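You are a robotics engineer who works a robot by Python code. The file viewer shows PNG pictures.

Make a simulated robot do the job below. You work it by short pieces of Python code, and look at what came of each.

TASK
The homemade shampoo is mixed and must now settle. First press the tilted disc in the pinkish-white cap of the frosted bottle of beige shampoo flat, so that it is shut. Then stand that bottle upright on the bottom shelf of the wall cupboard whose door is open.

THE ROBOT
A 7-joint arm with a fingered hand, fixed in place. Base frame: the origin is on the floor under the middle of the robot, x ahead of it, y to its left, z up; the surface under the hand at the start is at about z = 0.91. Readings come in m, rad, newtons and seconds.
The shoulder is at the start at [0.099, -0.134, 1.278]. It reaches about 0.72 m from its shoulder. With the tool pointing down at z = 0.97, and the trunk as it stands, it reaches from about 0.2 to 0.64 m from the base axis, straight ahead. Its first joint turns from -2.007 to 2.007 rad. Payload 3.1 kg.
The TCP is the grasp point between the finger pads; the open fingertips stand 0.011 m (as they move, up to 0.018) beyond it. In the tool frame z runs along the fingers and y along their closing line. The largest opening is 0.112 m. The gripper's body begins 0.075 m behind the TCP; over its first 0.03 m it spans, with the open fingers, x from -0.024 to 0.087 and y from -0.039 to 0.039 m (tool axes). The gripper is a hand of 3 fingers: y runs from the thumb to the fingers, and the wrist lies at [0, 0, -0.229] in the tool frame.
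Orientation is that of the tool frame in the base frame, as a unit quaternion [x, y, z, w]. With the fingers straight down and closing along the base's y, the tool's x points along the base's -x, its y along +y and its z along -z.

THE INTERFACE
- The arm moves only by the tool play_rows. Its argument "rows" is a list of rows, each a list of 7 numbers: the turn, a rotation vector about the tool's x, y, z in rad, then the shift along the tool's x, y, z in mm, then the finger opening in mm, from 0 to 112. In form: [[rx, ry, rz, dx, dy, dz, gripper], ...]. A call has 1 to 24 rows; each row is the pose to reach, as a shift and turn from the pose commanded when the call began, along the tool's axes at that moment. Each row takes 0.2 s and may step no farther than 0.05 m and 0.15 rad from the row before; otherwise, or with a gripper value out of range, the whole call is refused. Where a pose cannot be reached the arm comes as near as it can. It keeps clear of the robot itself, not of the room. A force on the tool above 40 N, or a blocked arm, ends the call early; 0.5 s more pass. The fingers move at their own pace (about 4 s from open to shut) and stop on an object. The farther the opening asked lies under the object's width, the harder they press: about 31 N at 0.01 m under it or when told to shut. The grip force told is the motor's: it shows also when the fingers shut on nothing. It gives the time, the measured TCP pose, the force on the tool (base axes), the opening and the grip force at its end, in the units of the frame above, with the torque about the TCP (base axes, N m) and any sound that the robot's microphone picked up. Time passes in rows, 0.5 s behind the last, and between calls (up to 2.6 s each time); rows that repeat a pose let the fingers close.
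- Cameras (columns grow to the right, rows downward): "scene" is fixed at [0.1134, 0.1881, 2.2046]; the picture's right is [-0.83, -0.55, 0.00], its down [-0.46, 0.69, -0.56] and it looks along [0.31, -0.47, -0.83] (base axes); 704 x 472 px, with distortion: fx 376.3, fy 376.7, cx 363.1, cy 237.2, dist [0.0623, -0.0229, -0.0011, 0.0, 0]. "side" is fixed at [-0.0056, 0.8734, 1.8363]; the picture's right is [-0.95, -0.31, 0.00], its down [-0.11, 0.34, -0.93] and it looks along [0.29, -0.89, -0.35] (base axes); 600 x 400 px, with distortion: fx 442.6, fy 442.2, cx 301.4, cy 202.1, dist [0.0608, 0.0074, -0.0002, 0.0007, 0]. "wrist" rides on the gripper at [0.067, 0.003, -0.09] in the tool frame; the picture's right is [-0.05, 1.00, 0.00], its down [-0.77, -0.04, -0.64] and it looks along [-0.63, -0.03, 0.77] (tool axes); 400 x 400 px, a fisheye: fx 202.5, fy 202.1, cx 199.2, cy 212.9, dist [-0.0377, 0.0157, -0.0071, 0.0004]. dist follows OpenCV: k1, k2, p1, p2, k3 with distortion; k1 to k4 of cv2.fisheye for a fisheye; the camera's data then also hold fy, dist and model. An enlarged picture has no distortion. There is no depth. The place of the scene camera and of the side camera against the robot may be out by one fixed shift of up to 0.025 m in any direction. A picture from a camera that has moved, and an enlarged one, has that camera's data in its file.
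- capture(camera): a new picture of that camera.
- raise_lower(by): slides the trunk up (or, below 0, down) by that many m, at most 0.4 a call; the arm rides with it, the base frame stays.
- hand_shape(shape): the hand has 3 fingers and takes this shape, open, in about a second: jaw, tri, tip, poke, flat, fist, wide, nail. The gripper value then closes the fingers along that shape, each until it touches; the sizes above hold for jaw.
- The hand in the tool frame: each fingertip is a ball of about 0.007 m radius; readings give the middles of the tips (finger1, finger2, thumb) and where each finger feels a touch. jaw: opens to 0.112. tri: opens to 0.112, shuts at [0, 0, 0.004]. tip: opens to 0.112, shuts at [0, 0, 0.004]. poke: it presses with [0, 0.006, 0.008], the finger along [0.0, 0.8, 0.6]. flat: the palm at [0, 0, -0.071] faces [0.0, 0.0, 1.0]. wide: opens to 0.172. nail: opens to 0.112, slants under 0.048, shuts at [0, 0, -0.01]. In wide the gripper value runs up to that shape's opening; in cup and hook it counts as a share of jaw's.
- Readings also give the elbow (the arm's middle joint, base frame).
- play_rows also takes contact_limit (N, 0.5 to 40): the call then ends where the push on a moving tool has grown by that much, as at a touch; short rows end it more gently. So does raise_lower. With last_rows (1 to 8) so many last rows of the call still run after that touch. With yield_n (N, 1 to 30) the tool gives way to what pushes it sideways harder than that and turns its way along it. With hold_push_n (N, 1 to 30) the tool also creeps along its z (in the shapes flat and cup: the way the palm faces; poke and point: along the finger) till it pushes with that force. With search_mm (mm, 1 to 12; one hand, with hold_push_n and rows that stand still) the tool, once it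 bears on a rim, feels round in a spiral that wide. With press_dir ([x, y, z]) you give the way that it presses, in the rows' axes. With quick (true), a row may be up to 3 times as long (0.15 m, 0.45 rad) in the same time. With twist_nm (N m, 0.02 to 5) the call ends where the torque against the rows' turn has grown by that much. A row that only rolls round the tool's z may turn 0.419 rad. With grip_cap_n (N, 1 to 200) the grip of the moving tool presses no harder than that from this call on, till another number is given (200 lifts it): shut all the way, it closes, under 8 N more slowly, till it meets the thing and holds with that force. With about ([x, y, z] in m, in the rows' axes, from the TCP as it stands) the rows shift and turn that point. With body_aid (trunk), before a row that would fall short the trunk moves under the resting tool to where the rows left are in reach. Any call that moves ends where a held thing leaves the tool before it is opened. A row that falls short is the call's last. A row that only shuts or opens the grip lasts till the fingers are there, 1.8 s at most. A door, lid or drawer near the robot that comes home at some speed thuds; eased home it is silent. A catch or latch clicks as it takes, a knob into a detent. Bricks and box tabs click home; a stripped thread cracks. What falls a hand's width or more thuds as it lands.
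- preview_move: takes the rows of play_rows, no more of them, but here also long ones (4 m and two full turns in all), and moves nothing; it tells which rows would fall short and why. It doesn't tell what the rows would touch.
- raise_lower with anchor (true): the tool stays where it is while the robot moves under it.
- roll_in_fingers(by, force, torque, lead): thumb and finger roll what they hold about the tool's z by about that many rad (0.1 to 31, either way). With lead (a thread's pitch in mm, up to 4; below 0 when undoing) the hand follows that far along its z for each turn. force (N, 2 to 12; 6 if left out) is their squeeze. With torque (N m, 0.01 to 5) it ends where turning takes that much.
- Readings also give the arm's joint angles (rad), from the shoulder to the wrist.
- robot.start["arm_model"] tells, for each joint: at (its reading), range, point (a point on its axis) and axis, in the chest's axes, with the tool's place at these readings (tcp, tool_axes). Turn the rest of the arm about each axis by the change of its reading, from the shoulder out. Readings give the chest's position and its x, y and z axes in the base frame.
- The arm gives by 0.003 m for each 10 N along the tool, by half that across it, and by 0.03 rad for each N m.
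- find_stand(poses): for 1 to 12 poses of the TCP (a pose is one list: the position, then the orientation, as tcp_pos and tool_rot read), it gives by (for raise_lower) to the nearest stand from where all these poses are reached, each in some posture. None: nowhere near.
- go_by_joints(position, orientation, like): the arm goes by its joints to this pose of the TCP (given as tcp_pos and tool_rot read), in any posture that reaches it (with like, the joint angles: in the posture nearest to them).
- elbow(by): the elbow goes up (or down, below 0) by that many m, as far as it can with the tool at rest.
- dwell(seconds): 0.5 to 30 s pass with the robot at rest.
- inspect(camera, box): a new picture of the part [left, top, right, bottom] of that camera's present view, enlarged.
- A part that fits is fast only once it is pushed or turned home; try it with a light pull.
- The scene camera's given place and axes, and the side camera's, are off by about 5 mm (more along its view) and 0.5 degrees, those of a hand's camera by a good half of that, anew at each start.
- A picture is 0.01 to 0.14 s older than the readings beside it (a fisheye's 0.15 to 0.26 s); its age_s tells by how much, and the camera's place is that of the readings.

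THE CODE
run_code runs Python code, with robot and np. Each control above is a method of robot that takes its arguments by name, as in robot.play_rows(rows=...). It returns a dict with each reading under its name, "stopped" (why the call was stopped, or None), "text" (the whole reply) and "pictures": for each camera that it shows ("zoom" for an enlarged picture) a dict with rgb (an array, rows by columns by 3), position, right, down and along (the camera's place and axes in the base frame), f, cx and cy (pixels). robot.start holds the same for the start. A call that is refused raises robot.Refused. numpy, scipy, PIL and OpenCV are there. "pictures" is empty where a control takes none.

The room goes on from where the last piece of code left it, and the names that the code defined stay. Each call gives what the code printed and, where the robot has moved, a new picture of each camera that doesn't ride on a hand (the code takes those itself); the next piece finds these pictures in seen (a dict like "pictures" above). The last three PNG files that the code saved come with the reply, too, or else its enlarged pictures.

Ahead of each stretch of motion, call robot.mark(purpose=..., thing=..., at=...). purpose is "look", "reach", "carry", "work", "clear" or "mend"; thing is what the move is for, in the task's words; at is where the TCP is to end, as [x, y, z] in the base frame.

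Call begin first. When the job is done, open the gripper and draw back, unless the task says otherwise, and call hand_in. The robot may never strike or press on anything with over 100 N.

Request:
begin()

```text
The code runs in /workdir/runs/start0.
t: 0.0
tcp_pos: [0.3903, -0.2243, 1.2454]
tool_rot: [0.001, 1.0, 0.0, 0.0]
force: [-0.9, -0.1, 0.6]
torque: [-0.01, 0.01, -0.03]
finger_gap: 0.1117
grasp_force: 0.1
shape: jaw
fingertips: [[0.0097, 0.0621, 0.005], [-0.0101, 0.0619, 0.005], [-0.0009, -0.0629, 0.0036]]
joint angles: [1.288, -0.993, 0.201, 1.724, -0.002, 1.215, -1.866]
elbow: [0.1748, -0.1553, 1.5228]
trunk travel left (down, up): [-0.875, 0.115]
chest position: [0.0007, -0.0001, 1.299]
chest axes: [[1.0, 0.0, -0.0005], [0.0, 1.0, 0.0006], [0.0005, -0.0006, 1.0]]
at 0 s; pictures: scene, side
```

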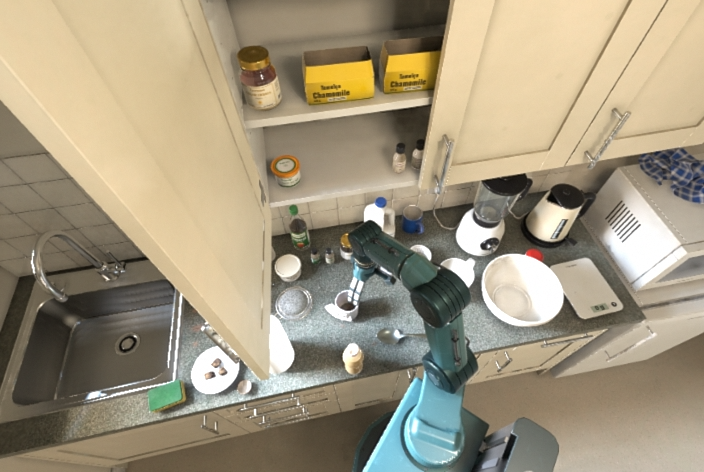

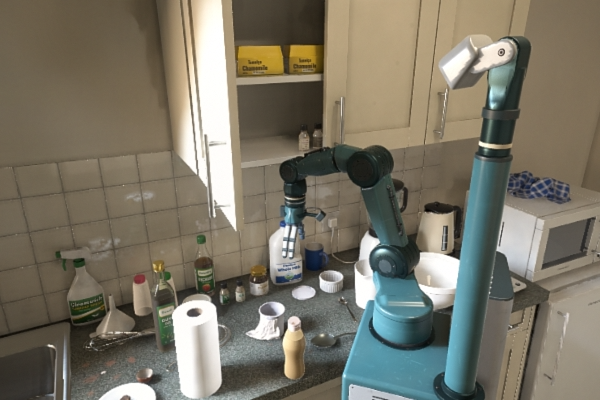

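```python
import json
print({k:(v if k not in('pictures',) else None) for k,v in robot.start.items()})
from PIL import Image
def save(p,name): Image.fromarray(p['rgb'].astype(np.uint8)).save(name)
for k,v in robot.start['pictures'].items(): print(k,{a:b for a,b in v.items() if a!='rgb'})
z1=robot.inspect(camera='scene',box=[323,330,383,390])['pictures']['zoom']
z2=robot.inspect(camera='side',box=[255,308,335,388])['pictures']['zoom']
w=robot.capture(camera='wrist')['pictures']['wrist']
for z in (z1,z2,w): print({a:b for a,b in z.items() if a!='rgb'},z['rgb'].shape)
save(z1,'a.png');save(z2,'b.png');save(w,'c.png')
```

```text
{'stopped': None, 'text': 't: 0.0\ntcp_pos: [0.3903, -0.2243, 1.2454]\ntool_rot: [0.001, 1.0, 0.0, 0.0]\nforce: [-0.9, -0.1, 0.6]\ntorque: [-0.01, 0.01, -0.03]\nfinger_gap: 0.1117\ngrasp_force: 0.1\nshape: jaw\nfingertips: [[0.0097, 0.0621, 0.005], [-0.0101, 0.0619, 0.005], [-0.0009, -0.0629, 0.0036]]\njoint angles: [1.288, -0.993, 0.201, 1.724, -0.002, 1.215, -1.866]\nelbow: [0.1748, -0.1553, 1.5228]\ntrunk travel left (down, up): [-0.875, 0.115]\nchest position: [0.0007, -0.0001, 1.299]\nchest axes: [[1.0, 0.0, -0.0005], [0.0, 1.0, 0.0006], [0.0005, -0.0006, 1.0]]', 't': 0.0, 'tcp_pos': [0.3903, -0.2243, 1.2454], 'tool_rot': [0.001, 1.0, 0.0, 0.0], 'force': [-0.9, -0.1, 0.6], 'torque': [-0.01, 0.01, -0.03], 'finger_gap': 0.1117, 'grasp_force': 0.1, 'shape': 'jaw', 'fingertips': [[0.0097, 0.0621, 0.005], [-0.0101, 0.0619, 0.005], [-0.0009, -0.0629, 0.0036]], 'joint angles': [1.288, -0.993, 0.201, 1.724, -0.002, 1.215, -1.866], 'elbow': [0.1748, -0.1553, 1.5228], 'trunk travel left (down, up)': [-0.875, 0.115], 'chest position': [0.0007, -0.0001, 1.299], 'chest axes': [[1.0, 0.0, -0.0005], [0.0, 1.0, 0.0006], [0.0005, -0.0006, 1.0]], 'pictures': None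, 'arm_model': {'at': [1.28823, -0.99239, 0.20141, 1.72508, -0.00087, 1.21457, -1.86506], 'range': [[-1.95477, 1.95477], [-2.35619, 2.35619], [-0.31416, 2.70526], [0.03491, 2.56563], [-2.86234, 2.86234], [-2.00713, 2.00713], [-3.00197, 3.00197]], 'point': [[0.0594, 0.0008, -0.0999], [0.0984, -0.1336, -0.0198], [0.0984, -0.1336, 0.0002], [0.1747, -0.1568, 0.2243], [0.251, -0.18, 0.2304], [0.3895, -0.2223, 0.1767], [0.3896, -0.2224, 0.1067]], 'axis': [[0.0005, -0.0006, -1.0], [0.0005, -0.0006, -1.0], [0.2915, 0.9566, -0.0005], [0.2915, 0.9566, -0.0005], [0.8969, -0.2735, -0.3475], [0.2912, 0.9567, -0.0013], [0.0008, -0.0016, -1.0]], 'slides': [False, False, False, False, False, False, False], 'tcp': [0.3897, -0.2226, -0.052], 'tool_axes': [[-1.0, 0.0012, -0.0008], [0.0012, 1.0, -0.0016], [0.0008, -0.0016, -1.0]]}}
scene {'position': array([0.1134, 0.1881, 2.2046]), 'right': array([-0.8323, -0.5543,  0.    ]), 'down': array([-0.4579,  0.6876, -0.5635]), 'along': array([ 0.3123, -0.469 , -0.8261]), 'f': 376.3, 'cx': 363.1, 'cy': 237.2, 'fy': 376.7, 'dist': array([ 0.0623, -0.0229, -0.0011,  0.    ,  0.    ]), 'model': 'radial', 'age_s': 0.097}
wrist {'position': array([ 0.3243, -0.2199,  1.3356]), 'right': array([4.830e-02, 9.989e-01, 2.000e-04]), 'down': array([ 0.7715, -0.0374,  0.6352]), 'along': array([ 0.6344, -0.0305, -0.7724]), 'f': 202.5, 'cx': 199.2, 'cy': 212.9, 'fy': 202.1, 'dist': array([-0.0377,  0.0157, -0.0071,  0.0004]), 'model': 'fisheye', 'age_s': 0.186}
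side {'position': array([-0.0056,  0.8734,  1.8363]), 'right': array([-0.9493, -0.3144,  0.    ]), 'down': array([-0.1115,  0.3368, -0.9349]), 'along': array([ 0.2939, -0.8875, -0.3548]), 'f': 442.6, 'cx': 301.4, 'cy': 202.1, 'fy': 442.2, 'dist': array([ 0.0608,  0.0074, -0.0002,  0.0007,  0.    ]), 'model': 'radial', 'age_s': 0.128}
{'position': array([0.1134, 0.1881, 2.2046]), 'right': array([-0.8323, -0.5543,  0.    ]), 'down': array([-0.4579,  0.6876, -0.5635]), 'along': array([ 0.3123, -0.469 , -0.8261]), 'f': 3018.5, 'cx': 432.5, 'cy': -741.1, 'age_s': 0.097} (474, 704, 3)
{'position': array([-0.0056,  0.8734,  1.8363]), 'right': array([-0.9493, -0.3144,  0.    ]), 'down': array([-0.1115,  0.3368, -0.9349]), 'along': array([ 0.2939, -0.8875, -0.3548]), 'f': 2228.2, 'cx': 332.2, 'cy': -531.6, 'age_s': 0.128} (396, 600, 3)
{'position': array([ 0.3243, -0.2199,  1.3356]), 'right': array([4.830e-02, 9.989e-01, 2.000e-04]), 'down': array([ 0.7715, -0.0374,  0.6352]), 'along': array([ 0.6344, -0.0305, -0.7724]), 'f': 202.5, 'cx': 199.2, 'cy': 212.9, 'fy': 202.1, 'dist': array([-0.0377,  0.0157, -0.0071,  0.0004]), 'model': 'fisheye', 'age_s': 0.186} (400, 400, 3)
at 0 s; pictures: a.png, b.png, c.png
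```

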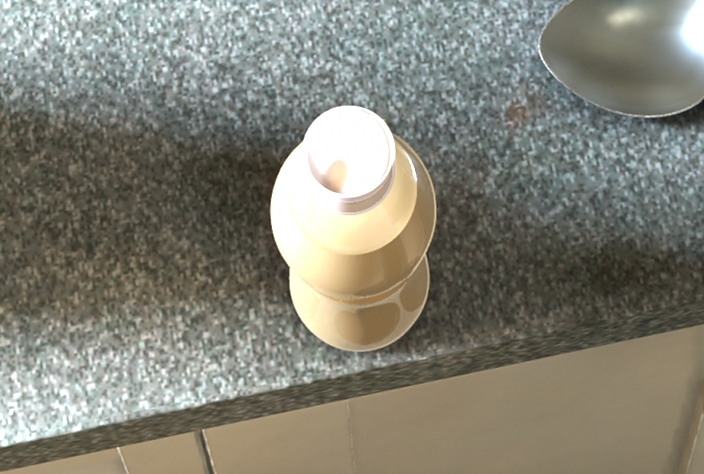

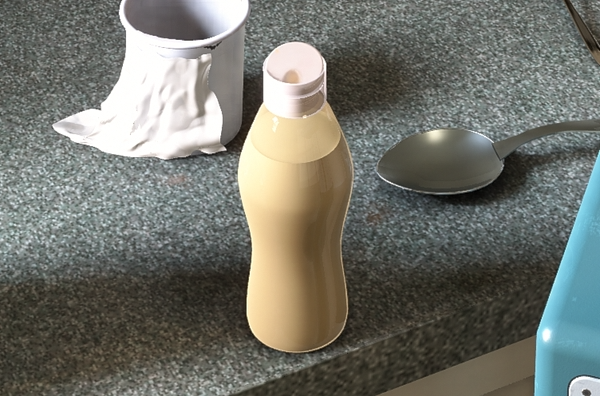

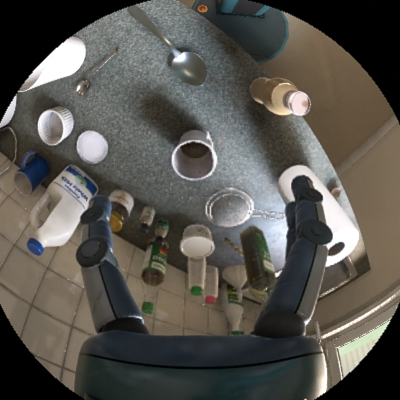

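```python
z1=robot.inspect(camera='scene',box=[343,340,363,358])['pictures']['zoom']
z2=robot.inspect(camera='side',box=[282,312,306,336])['pictures']['zoom']
z3=robot.inspect(camera='wrist',box=[270,76,322,128])['pictures']['zoom']
for z in (z1,z2,z3): print({a:b for a,b in z.items() if a!='rgb'},z['rgb'].shape)
save(z1,'a.png');save(z2,'b.png');save(z3,'c.png')
```

```text
{'position': array([0.1134, 0.1881, 2.2046]), 'right': array([-0.8323, -0.5543,  0.    ]), 'down': array([-0.4579,  0.6876, -0.5635]), 'along': array([ 0.3123, -0.469 , -0.8261]), 'f': 6012.5, 'cx': 512.5, 'cy': -1539.9, 'age_s': 0.097} (474, 704, 3)
{'position': array([-0.0056,  0.8734,  1.8363]), 'right': array([-0.9493, -0.3144,  0.    ]), 'down': array([-0.1115,  0.3368, -0.9349]), 'along': array([ 0.2939, -0.8875, -0.3548]), 'f': 7000.9, 'cx': 416.7, 'cy': -1723.5, 'age_s': 0.128} (396, 600, 3)
{'position': array([ 0.3243, -0.2199,  1.3356]), 'right': array([4.830e-02, 9.989e-01, 2.000e-04]), 'down': array([ 0.7715, -0.0374,  0.6352]), 'along': array([ 0.6344, -0.0305, -0.7724]), 'f': 752.6, 'cx': -287.1, 'cy': 756.5, 'age_s': 0.186} (400, 400, 3)
at 0 s; pictures: a.png, b.png, c.png
```

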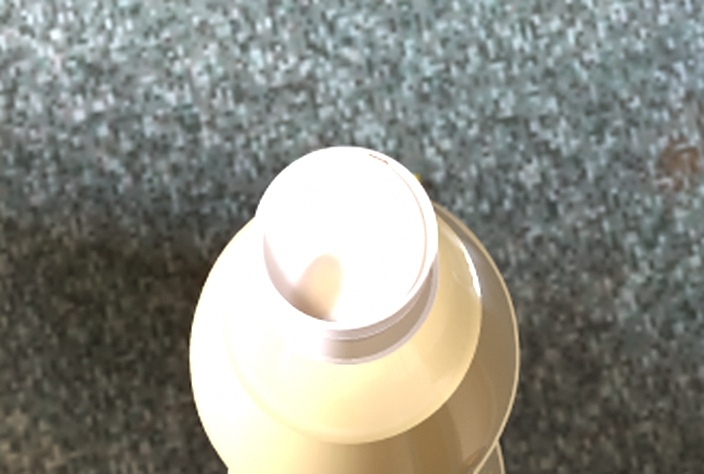

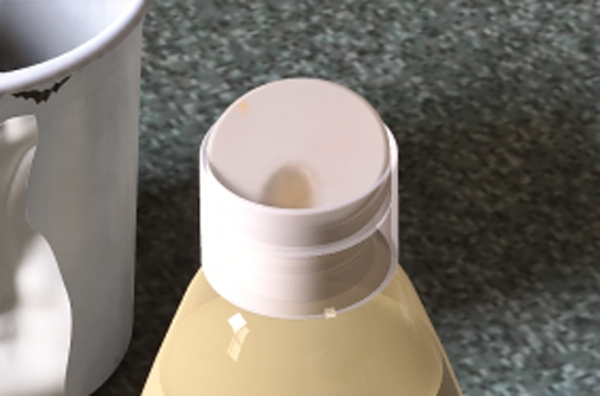

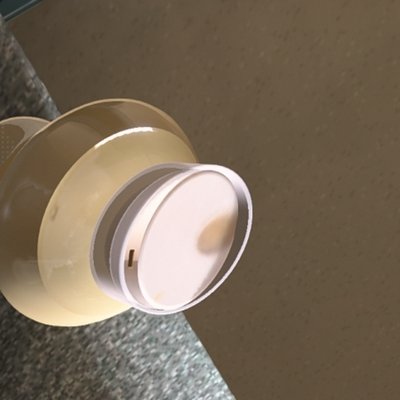

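```python
import cv2
from scipy.spatial.transform import Rotation as R
from scipy.optimize import least_squares
np.set_printoptions(precision=4,suppress=True)
def ray(p,u,v):
    f=p['f'];fy=p.get('fy',f)
    K=np.array([[f,0,p['cx']],[0,fy,p['cy']],[0,0,1.]])
    pt=np.array([[[u,v]]],float)
    if 'dist' in p and p.get('model')=='fisheye': x,y=cv2.fisheye.undistortPoints(pt,K,np.array(p['dist'],float))[0,0]
    elif 'dist' in p: x,y=cv2.undistortPoints(pt,K,np.array(p['dist'],float))[0,0]
    else: x,y=(u-p['cx'])/f,(v-p['cy'])/fy
    d=x*p['right']+y*p['down']+p['along']
    return np.array(p['position'],float),d/np.linalg.norm(d)
def proj(p,X):
    X=np.atleast_2d(np.array(X,float))-p['position']
    c=np.stack([X@p['right'],X@p['down'],X@p['along']],1)
    f=p['f'];fy=p.get('fy',f)
    K=np.array([[f,0,p['cx']],[0,fy,p['cy']],[0,0,1.]])
    if 'dist' in p and p.get('model')=='fisheye': return cv2.fisheye.projectPoints(c[None],np.zeros(3),np.zeros(3),K,np.array(p['dist'],float))[0][0]
    elif 'dist' in p: return cv2.projectPoints(c,np.zeros(3),np.zeros(3),K,np.array(p['dist'],float))[0][:,0]
    return np.stack([f*c[:,0]/c[:,2]+p['cx'],fy*c[:,1]/c[:,2]+p['cy']],1)
def tri(*rays):
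    A=np.zeros((3,3));b=np.zeros(3)
    for o,d in rays:
        M=np.eye(3)-np.outer(d,d);A+=M;b+=M@o
    X=np.linalg.solve(A,b)
    return X,[np.linalg.norm(np.cross(X-o,d)) for o,d in rays]
def atz(r,z): o,d=r; return o+d*(z-o[2])/d[2]
capS,capD,capW=z1,z2,z3
print(tri(ray(z1,347,240),ray(z2,299,151),ray(z3,187,239)))
print(tri(ray(z1,347,240),ray(z2,299,151)))
print(tri(ray(z1,347,240),ray(z3,187,239)))
print(tri(ray(z2,299,151),ray(z3,187,239)))
S0=robot.start['pictures']['scene'];D0=robot.start['pictures']['side'];W0=w
s1=robot.inspect(camera='scene',box=[230,80,470,240])['pictures']['zoom']
s2=robot.inspect(camera='side',box=[190,60,370,180])['pictures']['zoom']
save(s1,'a.png');save(s2,'b.png')
```

```text
(array([ 0.3419, -0.0949,  1.0939]), [np.float64(0.0057814126207995946), np.float64(0.00498911027735371), np.float64(0.009226861882460281)])
(array([ 0.3353, -0.0903,  1.1   ]), [np.float64(0.00020869449801267834), np.float64(0.00020869449801270393)])
(array([ 0.345 , -0.093 ,  1.0872]), [np.float64(0.0068672901659943796), np.float64(0.006867290165994471)])
(array([ 0.3445, -0.0975,  1.0949]), [np.float64(0.006660570653311853), np.float64(0.006660570653311865)])
at 0 s; pictures: a.png, b.png
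```

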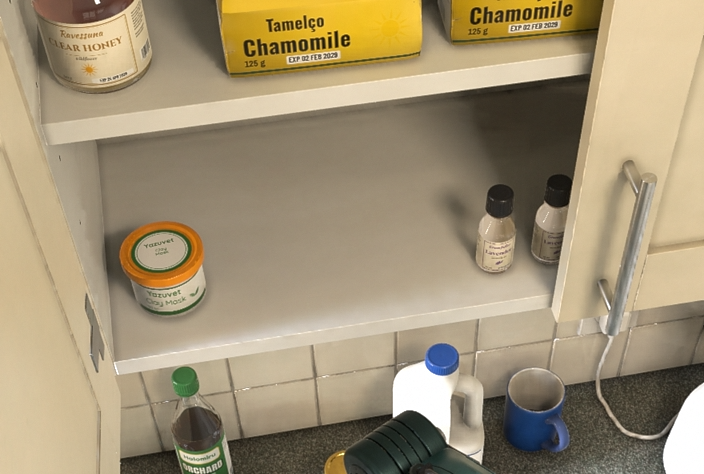

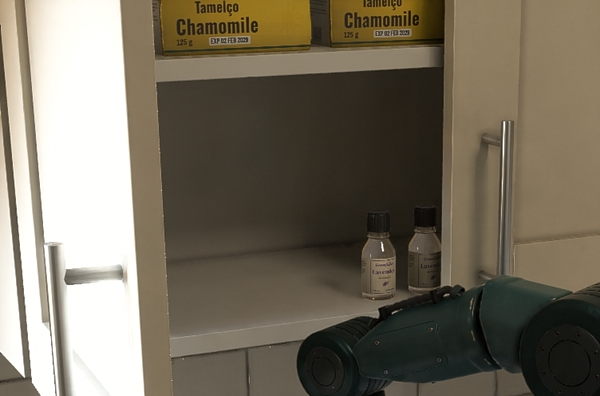

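```python
h1=robot.inspect(camera='scene',box=[325,255,400,315])['pictures']['zoom']
h2=robot.inspect(camera='side',box=[260,195,340,265])['pictures']['zoom']
st=robot.start
def pose(r): return np.array(r['tcp_pos']),R.from_quat(r['tool_rot'])
P,Q=pose(st)
tips=P+Q.apply(st['fingertips'])
print(tips)
def draw(p,pts,name,scale=1,col=(255,0,0)):
    im=np.ascontiguousarray(p['rgb'].astype(np.uint8))
    if scale!=1: im=cv2.resize(im,None,fx=scale,fy=scale,interpolation=cv2.INTER_CUBIC)
    else: im=im.copy()
    if pts is not None:
      for u,v in proj(p,pts):
        if abs(u)<1e4 and abs(v)<1e4: cv2.circle(im,(int(round((u+.5)*scale-.5)),int(round((v+.5)*scale-.5))),2,col,-1)
    Image.fromarray(im).save(name)
draw(h1,tips,'a.png',2);draw(h2,tips,'b.png',2)
print(proj(h1,tips),proj(h2,tips))
draw(W0,tips,'c.png',3)
```

```text
[[ 0.3807 -0.1622  1.2404]
 [ 0.4005 -0.1624  1.2404]
 [ 0.3911 -0.2872  1.2418]]
[[275.7908 373.0993]
 [229.8764 343.8158]
 [444.0078  97.9351]] [[225.0981 372.5037]
 [188.0112 366.3171]
 [286.3821 262.5206]]
at 0 s; pictures: a.png, b.png, c.png
```

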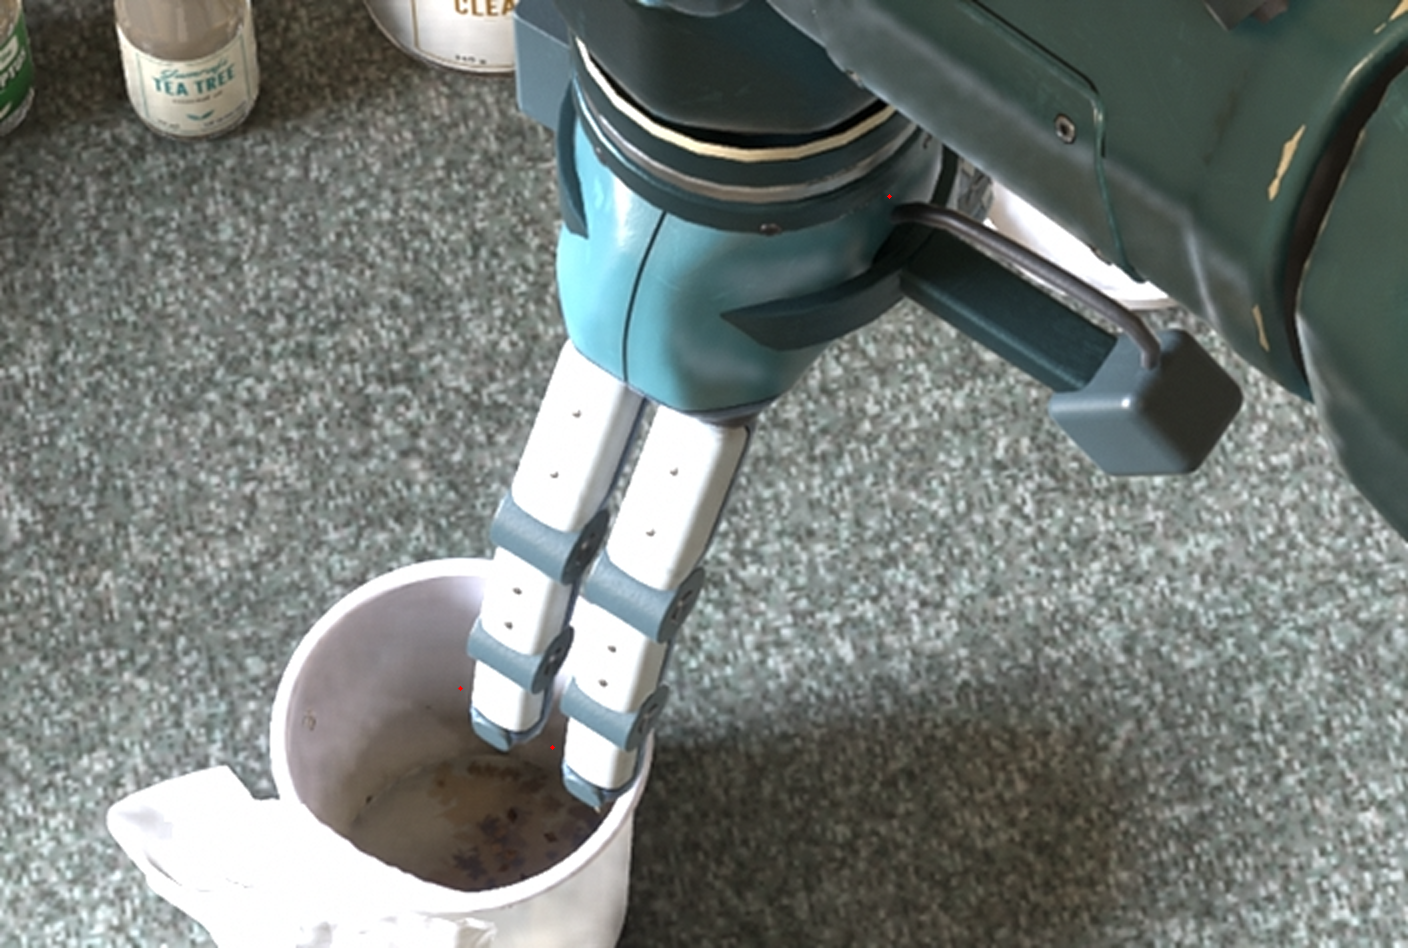

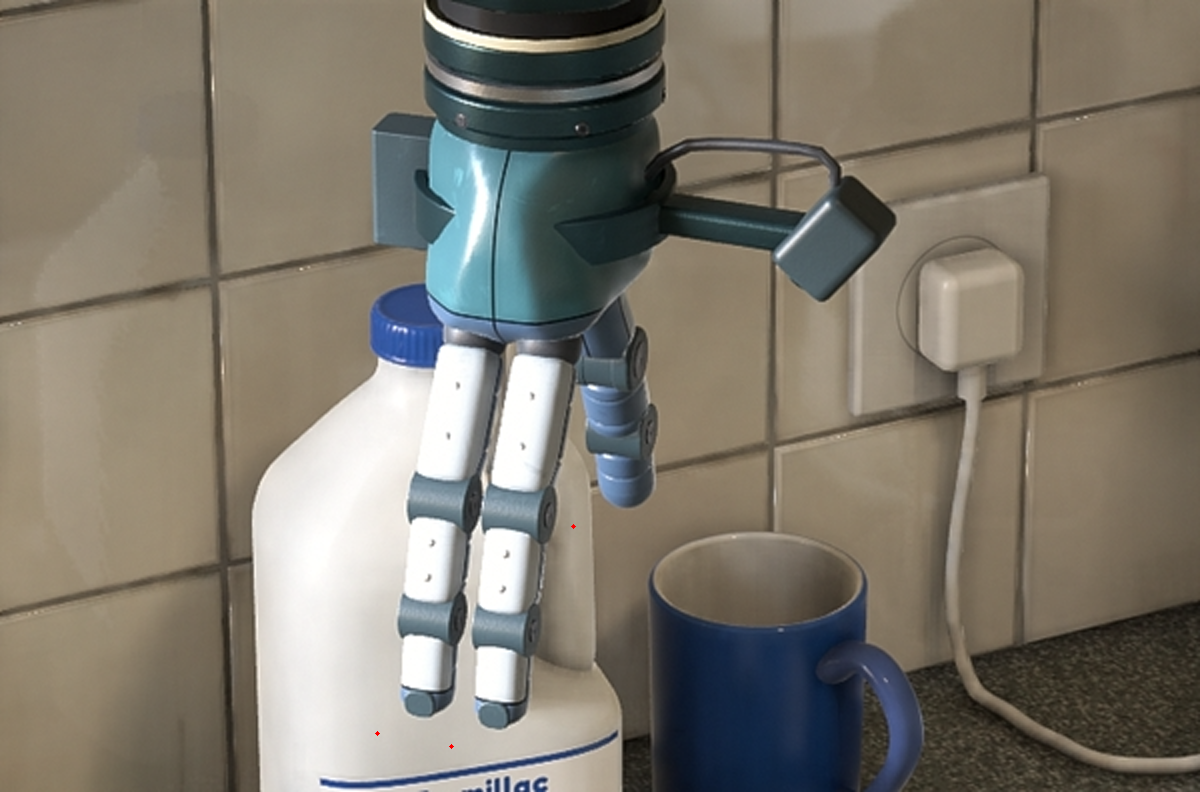

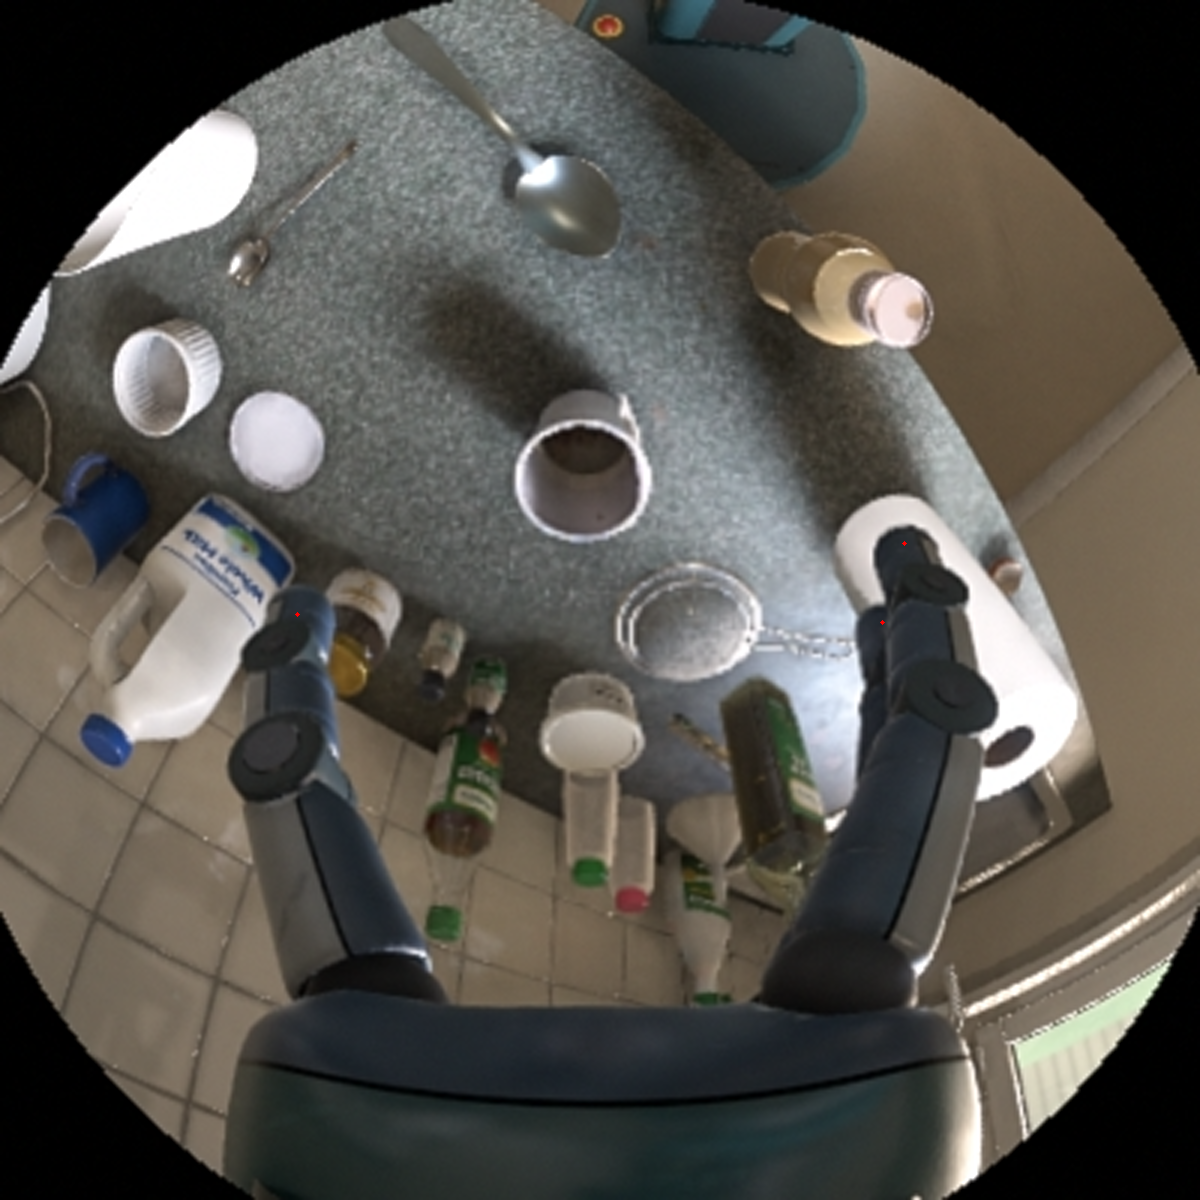

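```python
a,e=tri(ray(h1,299.5,388),ray(h2,251,351));print(a,e,tips[0]-a)
b,e=tri(ray(h1,253.5,359),ray(h2,214,345));print(b,e,tips[1]-b)
sh=(tips[0]-a+tips[1]-b)/2
# per-camera shifts: common shift + residual perpendicular
def resid(p,uv,X,sh):
    o,d=ray(p,*uv);v=X-(o+sh);return v-d*(v@d)
shS=sh+(resid(h1,(299.5,388),tips[0],sh)+resid(h1,(253.5,359),tips[1],sh))/2
shD=sh+(resid(h2,(251,351),tips[0],sh)+resid(h2,(214,345),tips[1],sh))/2
print(sh,shS,shD)
def fix(p):
    q=dict(p)
    if np.linalg.norm(p['position']-S0['position'])<1e-4: q['position']=p['position']+shS
    elif np.linalg.norm(p['position']-D0['position'])<1e-4: q['position']=p['position']+shD
    return q
print('cap',tri(ray(fix(capS),347,240),ray(fix(capD),299,151),ray(capW,187,239)))
print('cap',tri(ray(fix(capS),347,240),ray(fix(capD),299,151)))
S1,S2=fix(s1),fix(s2)
print('lav1 top',tri(ray(S1,501,192),ray(S2,378,213)))
print('lav2 top',tri(ray(S1,560,182),ray(S2,426,208)))
print('lav1 base',tri(ray(S1,494,262),ray(S2,378,294)))
print('handle top',tri(ray(S1,649,178),ray(S2,507,122)))
print('upper shelf right top',tri(ray(S1,591,54),ray(S2,443,47)))
print('box corner',tri(ray(S1,421,56),ray(S2,311,49)),tri(ray(S1,230,76),ray(S2,163,56)))
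```

```text
[ 0.3652 -0.1557  1.2583] [np.float64(0.0005977288860101908), np.float64(0.0005977288860102831)] [ 0.0155 -0.0064 -0.0179]
[ 0.3845 -0.1558  1.2583] [np.float64(0.0005423338396482175), np.float64(0.0005423338396480576)] [ 0.016  -0.0066 -0.0179]
[ 0.0157 -0.0065 -0.0179] [ 0.0152 -0.0067 -0.018 ] [ 0.0163 -0.0064 -0.0178]
cap (array([ 0.3505, -0.0933,  1.0867]), [np.float64(0.00246003815990326), np.float64(0.0016623329787513173), np.float64(0.0022129232975892426)])
cap (array([ 0.351 , -0.0968,  1.0821]), [np.float64(0.0003607678067793795), np.float64(0.00036076780677928835)])
lav1 top (array([ 0.442 , -0.4568,  1.5504]), [np.float64(0.0005374090774665158), np.float64(0.0005374090774663022)])
lav2 top (array([ 0.4062, -0.4945,  1.5506]), [np.float64(0.001261171156219374), np.float64(0.0012611711562193954)])
lav1 base (array([ 0.4405, -0.4539,  1.4722]), [np.float64(0.0001092713820110007), np.float64(0.00010927138201090635)])
handle top (array([ 0.3148, -0.435 ,  1.6433]), [np.float64(0.0009820919125259069), np.float64(0.0009820919125260238)])
upper shelf right top (array([ 0.3829, -0.4585,  1.7044]), [np.float64(0.002263975012370524), np.float64(0.0022639750123703696)])
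box corner (array([ 0.4822, -0.3895,  1.7052]), [np.float64(0.00031836836113209745), np.float64(0.00031836836113221937)]) (array([ 0.5817, -0.2995,  1.7038]), [np.float64(0.00039073396378577546), np.float64(0.00039073396378560584)])
at 0 s; pictures: none, as the robot has not moved
```

```python
for z in (1.465,1.47,1.475):
    print(z,'scene edge',atz(ray(S1,114,361),z),atz(ray(S1,551,294),z),'side edge',atz(ray(S2,171,339),z),atz(ray(S2,370,312),z))
print('upper',atz(ray(S1,43,124),1.704),atz(ray(S1,591,54),1.704),atz(ray(S2,157,60),1.704),atz(ray(S2,443,47),1.704))
print('upper under',atz(ray(S2,157,82),1.686),atz(ray(S2,443,67),1.686),atz(ray(S1,50,145),1.686))
print('jar',atz(ray(S1,170,290),1.47))
B1=fix(robot.inspect(camera='scene',box=[333,338,373,380])['pictures']['zoom'])
B2=fix(robot.inspect(camera='side',box=[260,312,330,384])['pictures']['zoom'])
B3=robot.inspect(camera='wrist',box=[240,62,322,130])['pictures']['zoom']
draw(B1,None,'a.png',2);draw(B2,None,'b.png',2);draw(B3,None,'c.png',2)
```

```text
1.465 scene edge [ 0.6504 -0.1851  1.465 ] [ 0.3824 -0.4547  1.465 ] side edge [ 0.5725 -0.2686  1.465 ] [ 0.4349 -0.4127  1.465 ]
1.47 scene edge [ 0.6468 -0.1826  1.47  ] [ 0.3807 -0.4503  1.47  ] side edge [ 0.5645 -0.2525  1.47  ] [ 0.4289 -0.3946  1.47  ]
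1.475 scene edge [ 0.6432 -0.18    1.475 ] [ 0.3789 -0.4459  1.475 ] side edge [ 0.5566 -0.2364  1.475 ] [ 0.4229 -0.3765  1.475 ]
upper [ 0.6529 -0.1907  1.704 ] [ 0.3855 -0.4589  1.704 ] [ 0.5709 -0.2652  1.704 ] [ 0.3807 -0.459   1.704 ]
upper under [ 0.5733 -0.2681  1.686 ] [ 0.3818 -0.464   1.686 ] [ 0.6533 -0.1913  1.686 ]
jar [ 0.6598 -0.27    1.47  ]
at 0 s; pictures: a.png, b.png, c.png
```

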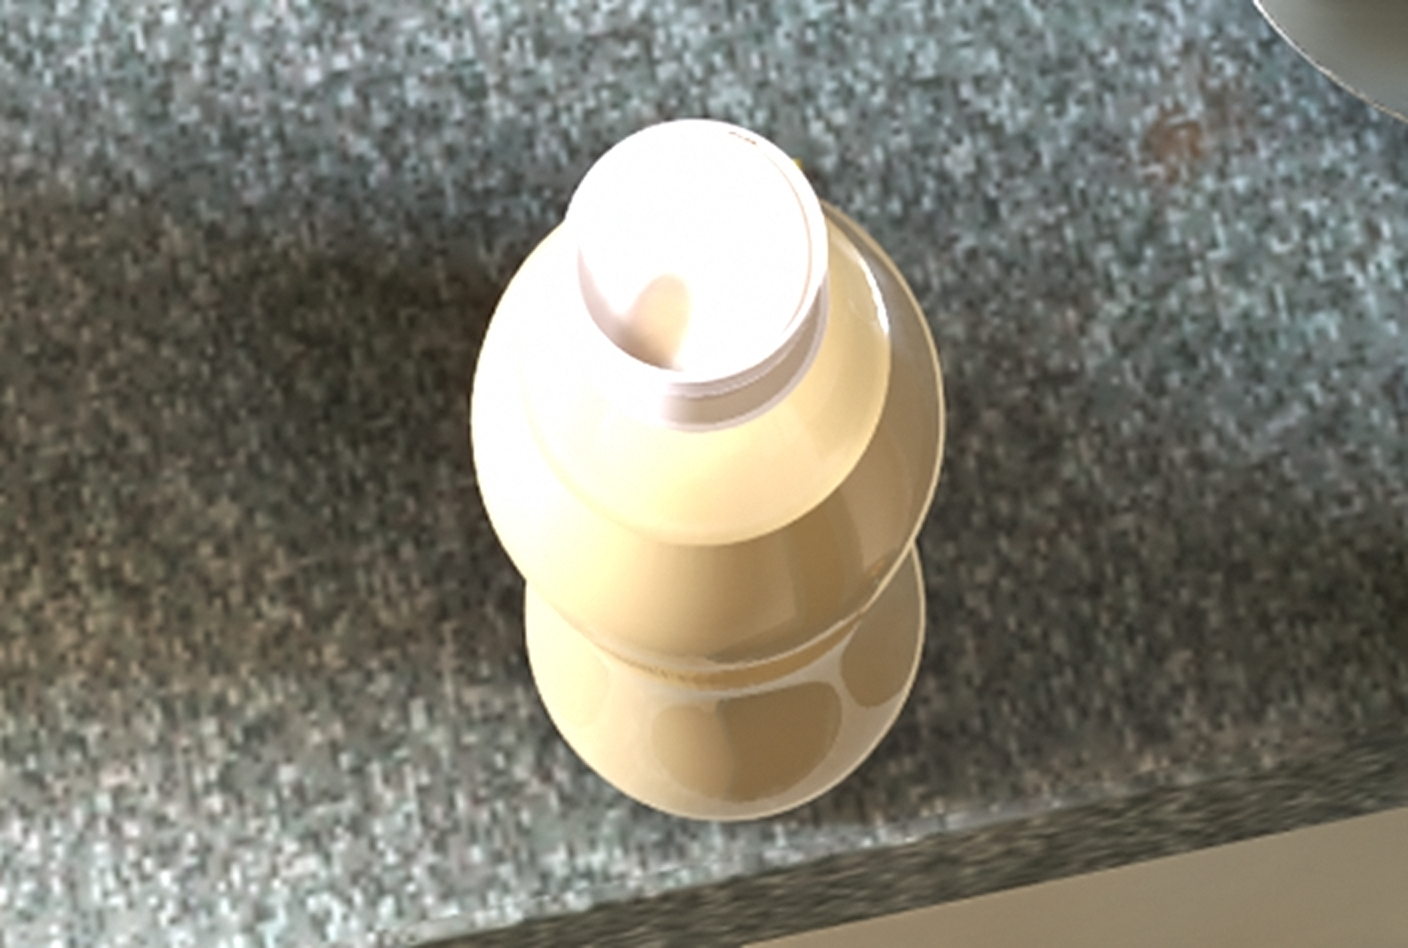

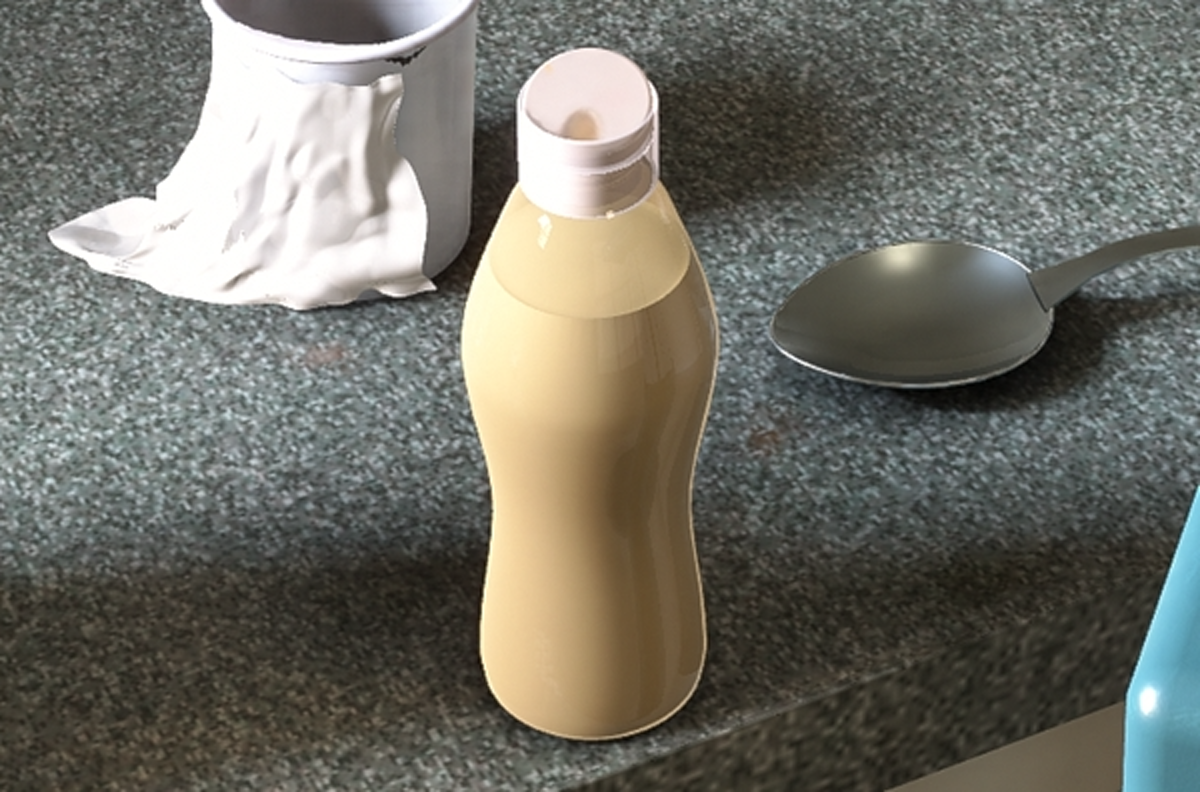

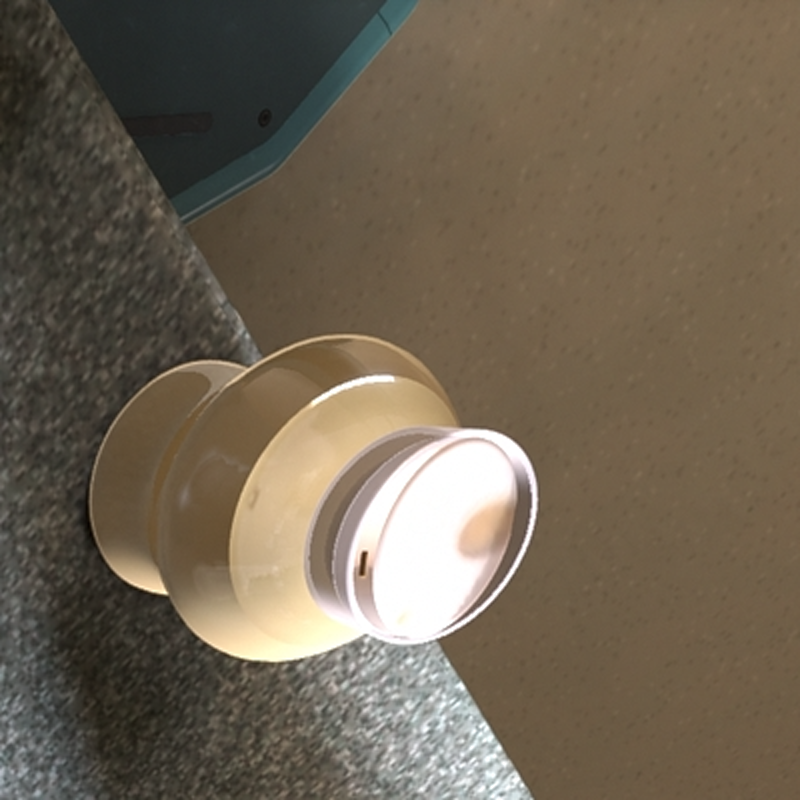

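```python
def circ(c,r,n=72):
    a=np.linspace(0,2*np.pi,n,endpoint=False);return np.array(c)+r*np.stack([np.cos(a),np.sin(a),0*a],1)
CS,CD=fix(capS),fix(capD)
obs=[(CS,[(256,240),(438,238),(347,330),(283,303),(412,302),(412,174)]),
     (CD,[(200,155),(398,152),(299,213),(230,195),(369,194)]),
     (capW,[(253,212),(120,268),(210,164),(160,314),(222,281),(150,196)])]
def f(x):
    r=[]
    for p,uv in obs:
        for u,v in uv: r.append(np.linalg.norm(atz(ray(p,u,v),x[2])[:2]-x[:2])-x[3])
    return np.array(r)*1000
s=least_squares(f,[.351,-.094,1.085,.016]);print(s.x,s.fun)
# silhouette radii from side
C=np.array([0.351,-0.0968])
def prof(p,u,v):
    o,d=ray(p,u,v);k=((C-o[:2])@d[:2])/(d[:2]@d[:2]);X=o+k*d;return X[2],np.linalg.norm(X[:2]-C)
for u1,u2,v in [(518,659,130),(500,680,215),(476,704,270),(461,719,340),(470,711,400),(484,699,460),(492,693,520),(487,699,580),(480,707,650)]:
    print(np.array(prof(B2,u1/2,v/2)),np.array(prof(B2,u2/2,v/2)))
print('base front',atz(ray(B2,595/2,741/2),0.91),atz(ray(B1,735/2,821/2),0.91))
print('stain',tri(ray(B1,1175/2,142/2),ray(B2,768/2,437/2)))
print('spout',atz(ray(capW,131,258),1.087),'dimple',atz(ray(capW,215,234),1.082), 'dimple scene',atz(ray(CS,316,290),1.079),atz(ray(CD,290,190),1.079))
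E1=fix(robot.inspect(camera='scene',box=[200,200,580,470])['pictures']['zoom'])
E2=fix(robot.inspect(camera='side',box=[140,160,500,400])['pictures']['zoom'])
draw(E1,None,'a.png',2);draw(E2,None,'b.png',2)
```

```text
[ 0.3508 -0.0933  1.086   0.0172] [-2.5257  1.8178 -2.1134 -3.5313  0.068   2.5791 -0.4706  0.6321  2.1801
  0.8718  1.7942  1.1702 -1.445  -2.065   1.9271  2.3123 -3.2017]
[1.0738 0.0176] [1.0733 0.0171]
[1.0489 0.0223] [1.0482 0.0222]
[1.0328 0.0285] [1.0319 0.0282]
[1.0119 0.0325] [1.0108 0.032 ]
[0.9934 0.0306] [0.9924 0.0301]
[0.9747 0.0273] [0.9738 0.0271]
[0.9558 0.0255] [0.955  0.0256]
[0.937 0.027] [0.9361 0.0272]
[0.9148 0.0291] [0.9138 0.0293]
base front [ 0.3413 -0.0702  0.91  ] [ 0.3342 -0.0757  0.91  ]
stain (array([ 0.3348, -0.1944,  0.9091]), [np.float64(0.0005174700564284379), np.float64(0.0005174700564285031)])
spout [ 0.3556 -0.1055  1.087 ] dimple [ 0.3517 -0.0816  1.082 ] dimple scene [ 0.3508 -0.0868  1.079 ] [ 0.3507 -0.0898  1.079 ]
at 0 s; pictures: a.png, b.png
```

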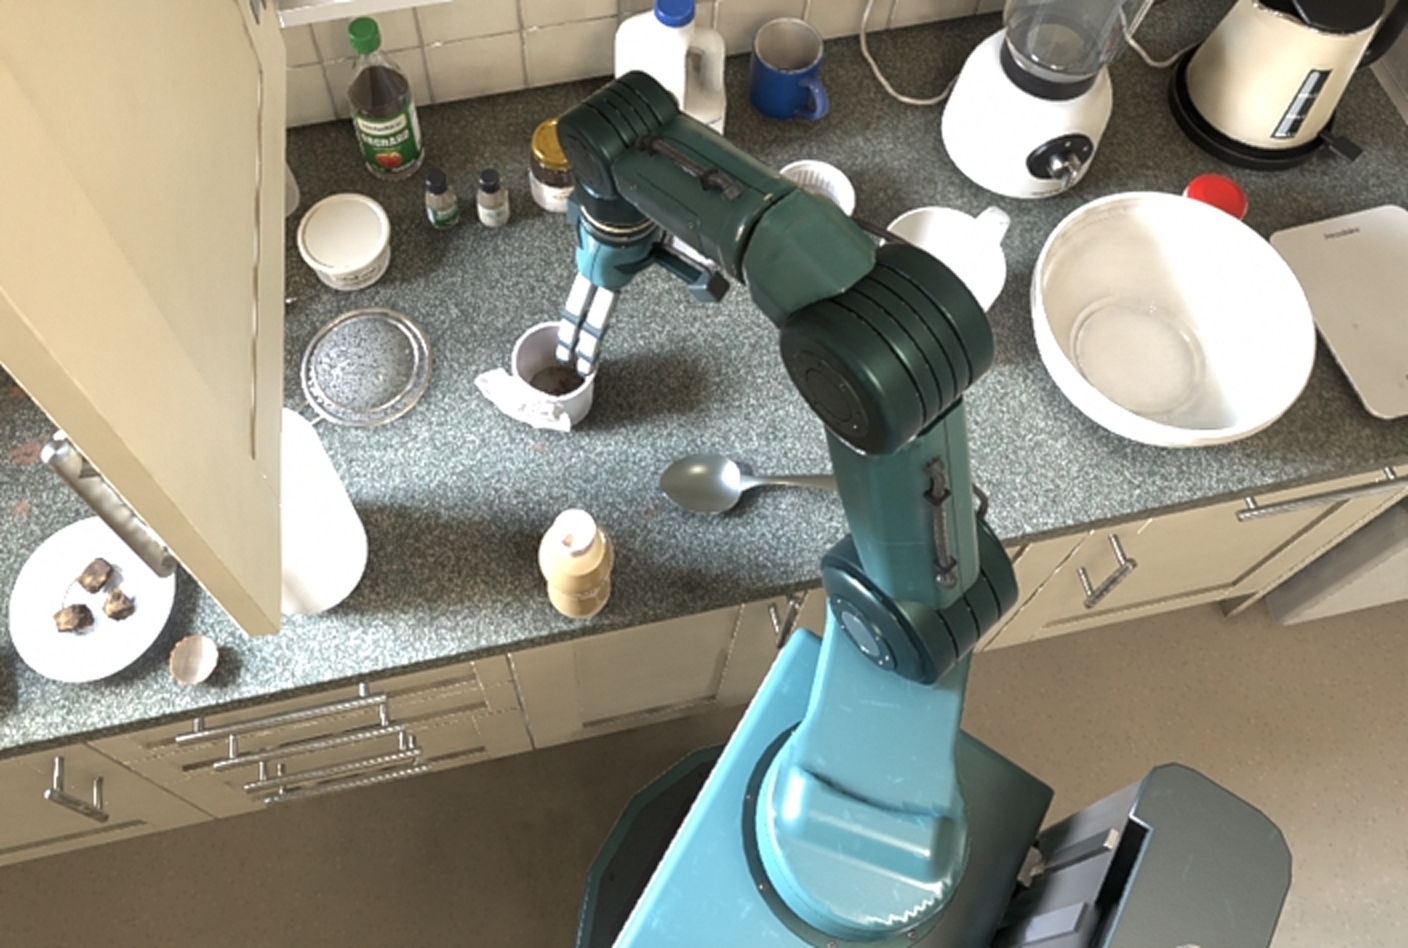

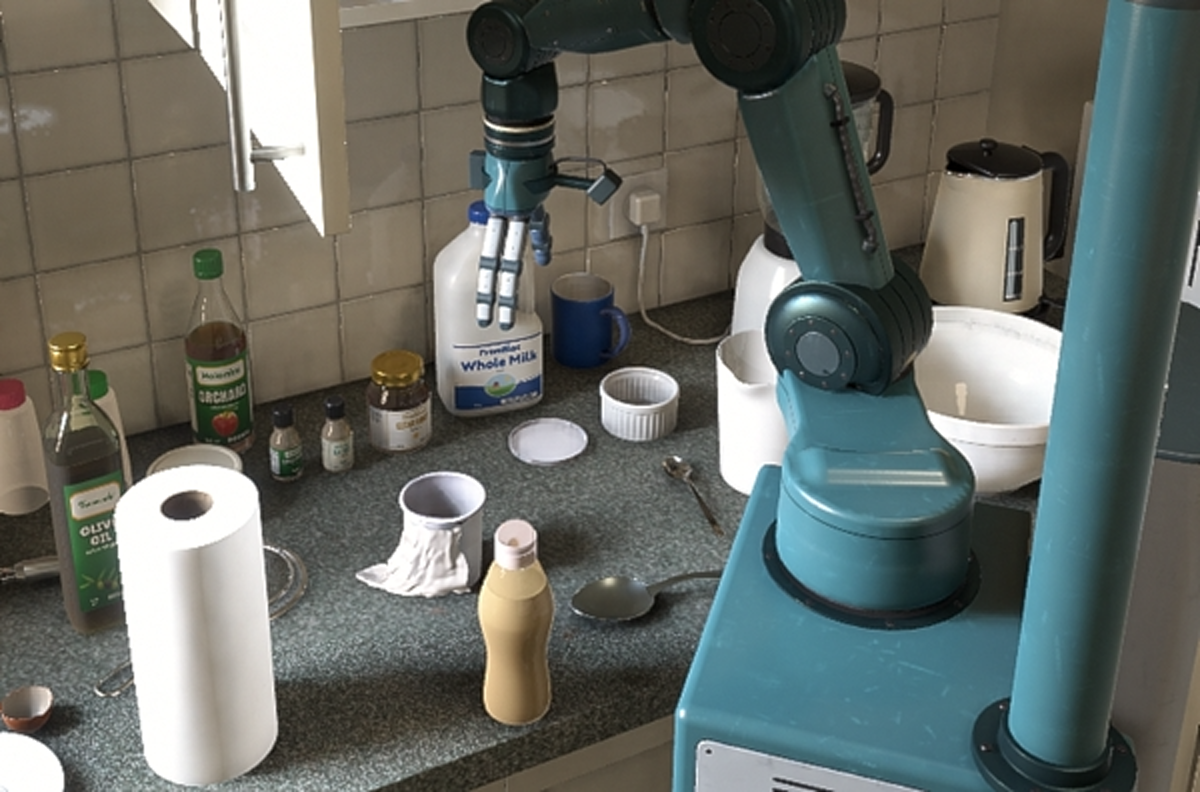

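```python
nv=np.array([1,-1,0])/2**.5;tv=np.array([1,1,0])/2**.5;up=np.array([0,0,1.])
def nt(X): return np.array([X@nv,X@tv,X[2]])
def T2(a,b):
    X,e=tri(ray(E1,a[0]/2,a[1]/2),ray(E2,b[0]/2,b[1]/2));return X,nt(X),round(e[0],4)
print('door corner',T2((279,632),(349,232)))
print('trunk corner',T2((803,632),(765,467)))
print('mug rim',T2((553,362),(443,496)))
print('jug',T2((945,262),(770,355)))
print('roll top',tri(ray(E2,93,253),ray(W0,1010/3,746/3)))
X=T2((803,632),(765,467))[0]
print('trunk other corner',atz(ray(E2,340,356),X[2]))
am=st['arm_model'];ch0=np.array(st['chest position'])
q0=np.array(am['at']);PT=np.array(am['point']);AX=np.array(am['axis']);RG=np.array(am['range'])
TA=np.array(am['tool_axes']).T
def fk(q,dz=0):
    Rm=np.eye(3);t=np.zeros(3);pts=[]
    for i in range(7):
        pts.append(Rm@PT[i]+t)
        Ri=R.from_rotvec(AX[i]/np.linalg.norm(AX[i])*(q[i]-q0[i])).as_matrix()
        t=Rm@(PT[i]-Ri@PT[i])+t;Rm=Rm@Ri
    off=ch0+[0,0,dz]
    return Rm@np.array(am['tcp'])+t+off,R.from_matrix(Rm@TA),np.array(pts)+off
print(fk(q0))
def ori(yaw,pitch):
    # tool z heads along yaw, pitched down by pitch; tool x (camera) on top
    y,p=np.radians([yaw,pitch]);d=np.array([np.cos(y),np.sin(y),0])
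    z=d*np.cos(p)-up*np.sin(p);x=d*np.sin(p)+up*np.cos(p)
    return R.from_matrix(np.stack([x,np.cross(z,x),z],1))
def ik(P,Q,qs,dz=0,w=0.002):
    def f(q):
        p,r,_=fk(q,dz);return np.r_[p-P,0.2*(r*Q.inv()).as_rotvec(),w*(q-qs)]
    s=least_squares(f,np.clip(qs,RG[:,0]+.021,RG[:,1]-.021),bounds=(RG[:,0]+.02,RG[:,1]-.02))
    return s.x,np.linalg.norm(s.fun[:6])
rng=np.random.default_rng(0)
def sols(P,Q,dz,n=12):
    out=[]
    for i in range(n):
        q,e=ik(P,Q,rng.uniform(RG[:,0],RG[:,1]),dz,1e-4)
        if e<1e-3: out.append(q)
    return out
for pitch in (0,15,30):
  for yaw in (-45,-20,0):
    Pp=0.67*nv+0.125*tv+up*1.56
    print('place',yaw,pitch,Pp);[print('   ',q) for q in sols(Pp,ori(yaw,pitch),0.1,4)]
```

```text
door corner (array([0.3773, 0.1276, 1.4483]), array([0.1765, 0.357 , 1.4483]), np.float64(0.0007))
trunk corner (array([ 0.1506, -0.1008,  1.1861]), array([0.1778, 0.0353, 1.1861]), np.float64(0.0002))
mug rim (array([ 0.4755, -0.2394,  1.0002]), array([0.5055, 0.167 , 1.0002]), np.float64(0.0004))
jug (array([ 0.2096, -0.5123,  1.0551]), array([ 0.5105, -0.2141,  1.0551]), np.float64(0.0024))
roll top (array([0.5828, 0.0251, 1.1403]), [np.float64(0.0007758814955434498), np.float64(0.0007758814955434433)])
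trunk other corner [0.1521 0.1742 1.1861]
(array([ 0.3904, -0.2227,  1.247 ]), Rotation.from_matrix(array([[-1.    ,  0.0012,  0.0008],
                            [ 0.0012,  1.    , -0.0016],
                            [-0.0008, -0.0016, -1.    ]])), array([[ 0.0601,  0.0007,  1.1991],
       [ 0.0991, -0.1337,  1.2792],
       [ 0.0991, -0.1337,  1.2992],
       [ 0.1754, -0.1569,  1.5233],
       [ 0.2517, -0.1801,  1.5294],
       [ 0.3902, -0.2224,  1.4757],
       [ 0.3903, -0.2225,  1.4057]]))
place -45 0 [ 0.5621 -0.3854  1.56  ]
    [ 0.8386 -0.3849  0.0974  1.9322 -2.4796  0.5583 -2.1544]
    [ 1.8461 -1.6133  0.5965  1.1881 -1.9007  0.5881 -2.7505]
    [-0.8806  1.8039  0.7679  0.8867 -1.0331 -0.1608  2.5982]
place -20 0 [ 0.5621 -0.3854  1.56  ]
place 0 0 [ 0.5621 -0.3854  1.56  ]
    [-0.2177  1.4711  1.0273  0.3921 -1.6208 -1.2573 -2.9815]
    [ 1.5636 -0.8289  0.4874  1.369   1.8723  0.7782 -0.4115]
    [ 0.1085  1.115   0.6267  1.1365  1.6394  1.23   -0.2033]
place -45 15 [ 0.5621 -0.3854  1.56  ]
    [ 0.4257  0.2417  0.0664  1.7075 -1.0794  0.1293  2.6776]
    [-0.2288  1.1241  0.3204  1.3671  0.6272  0.1814  0.923 ]
place -20 15 [ 0.5621 -0.3854  1.56  ]
    [ 1.7032 -1.2013  0.4293  1.2026  0.6321  0.2515  0.9143]
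    [ 1.8787 -1.3946  0.5661  0.9805  0.4311  0.3162  1.1239]
    [ 1.2262 -0.6     0.183   1.5593 -1.9233 -0.2856 -2.8488]
place 0 15 [ 0.5621 -0.3854  1.56  ]
    [ 1.3462 -0.5615  0.4098  1.2332 -1.8684 -0.7952 -2.9815]
    [0.0107 1.2081 0.8369 0.4922 1.2203 1.3066 0.3364]
place -45 30 [ 0.5621 -0.3854  1.56  ]
    [ 0.7987 -0.2947  0.1933  1.3034 -0.4049  0.6564  2.042 ]
place -20 30 [ 0.5621 -0.3854  1.56  ]
    [-0.0705  1.1481  0.661   0.5587  0.6945  1.1216  0.8041]
    [ 1.0845 -0.4239  0.2699  1.1972 -2.7144 -0.6958 -2.0664]
place 0 30 [ 0.5621 -0.3854  1.56  ]
at 0 s; pictures: none, as the robot has not moved
```

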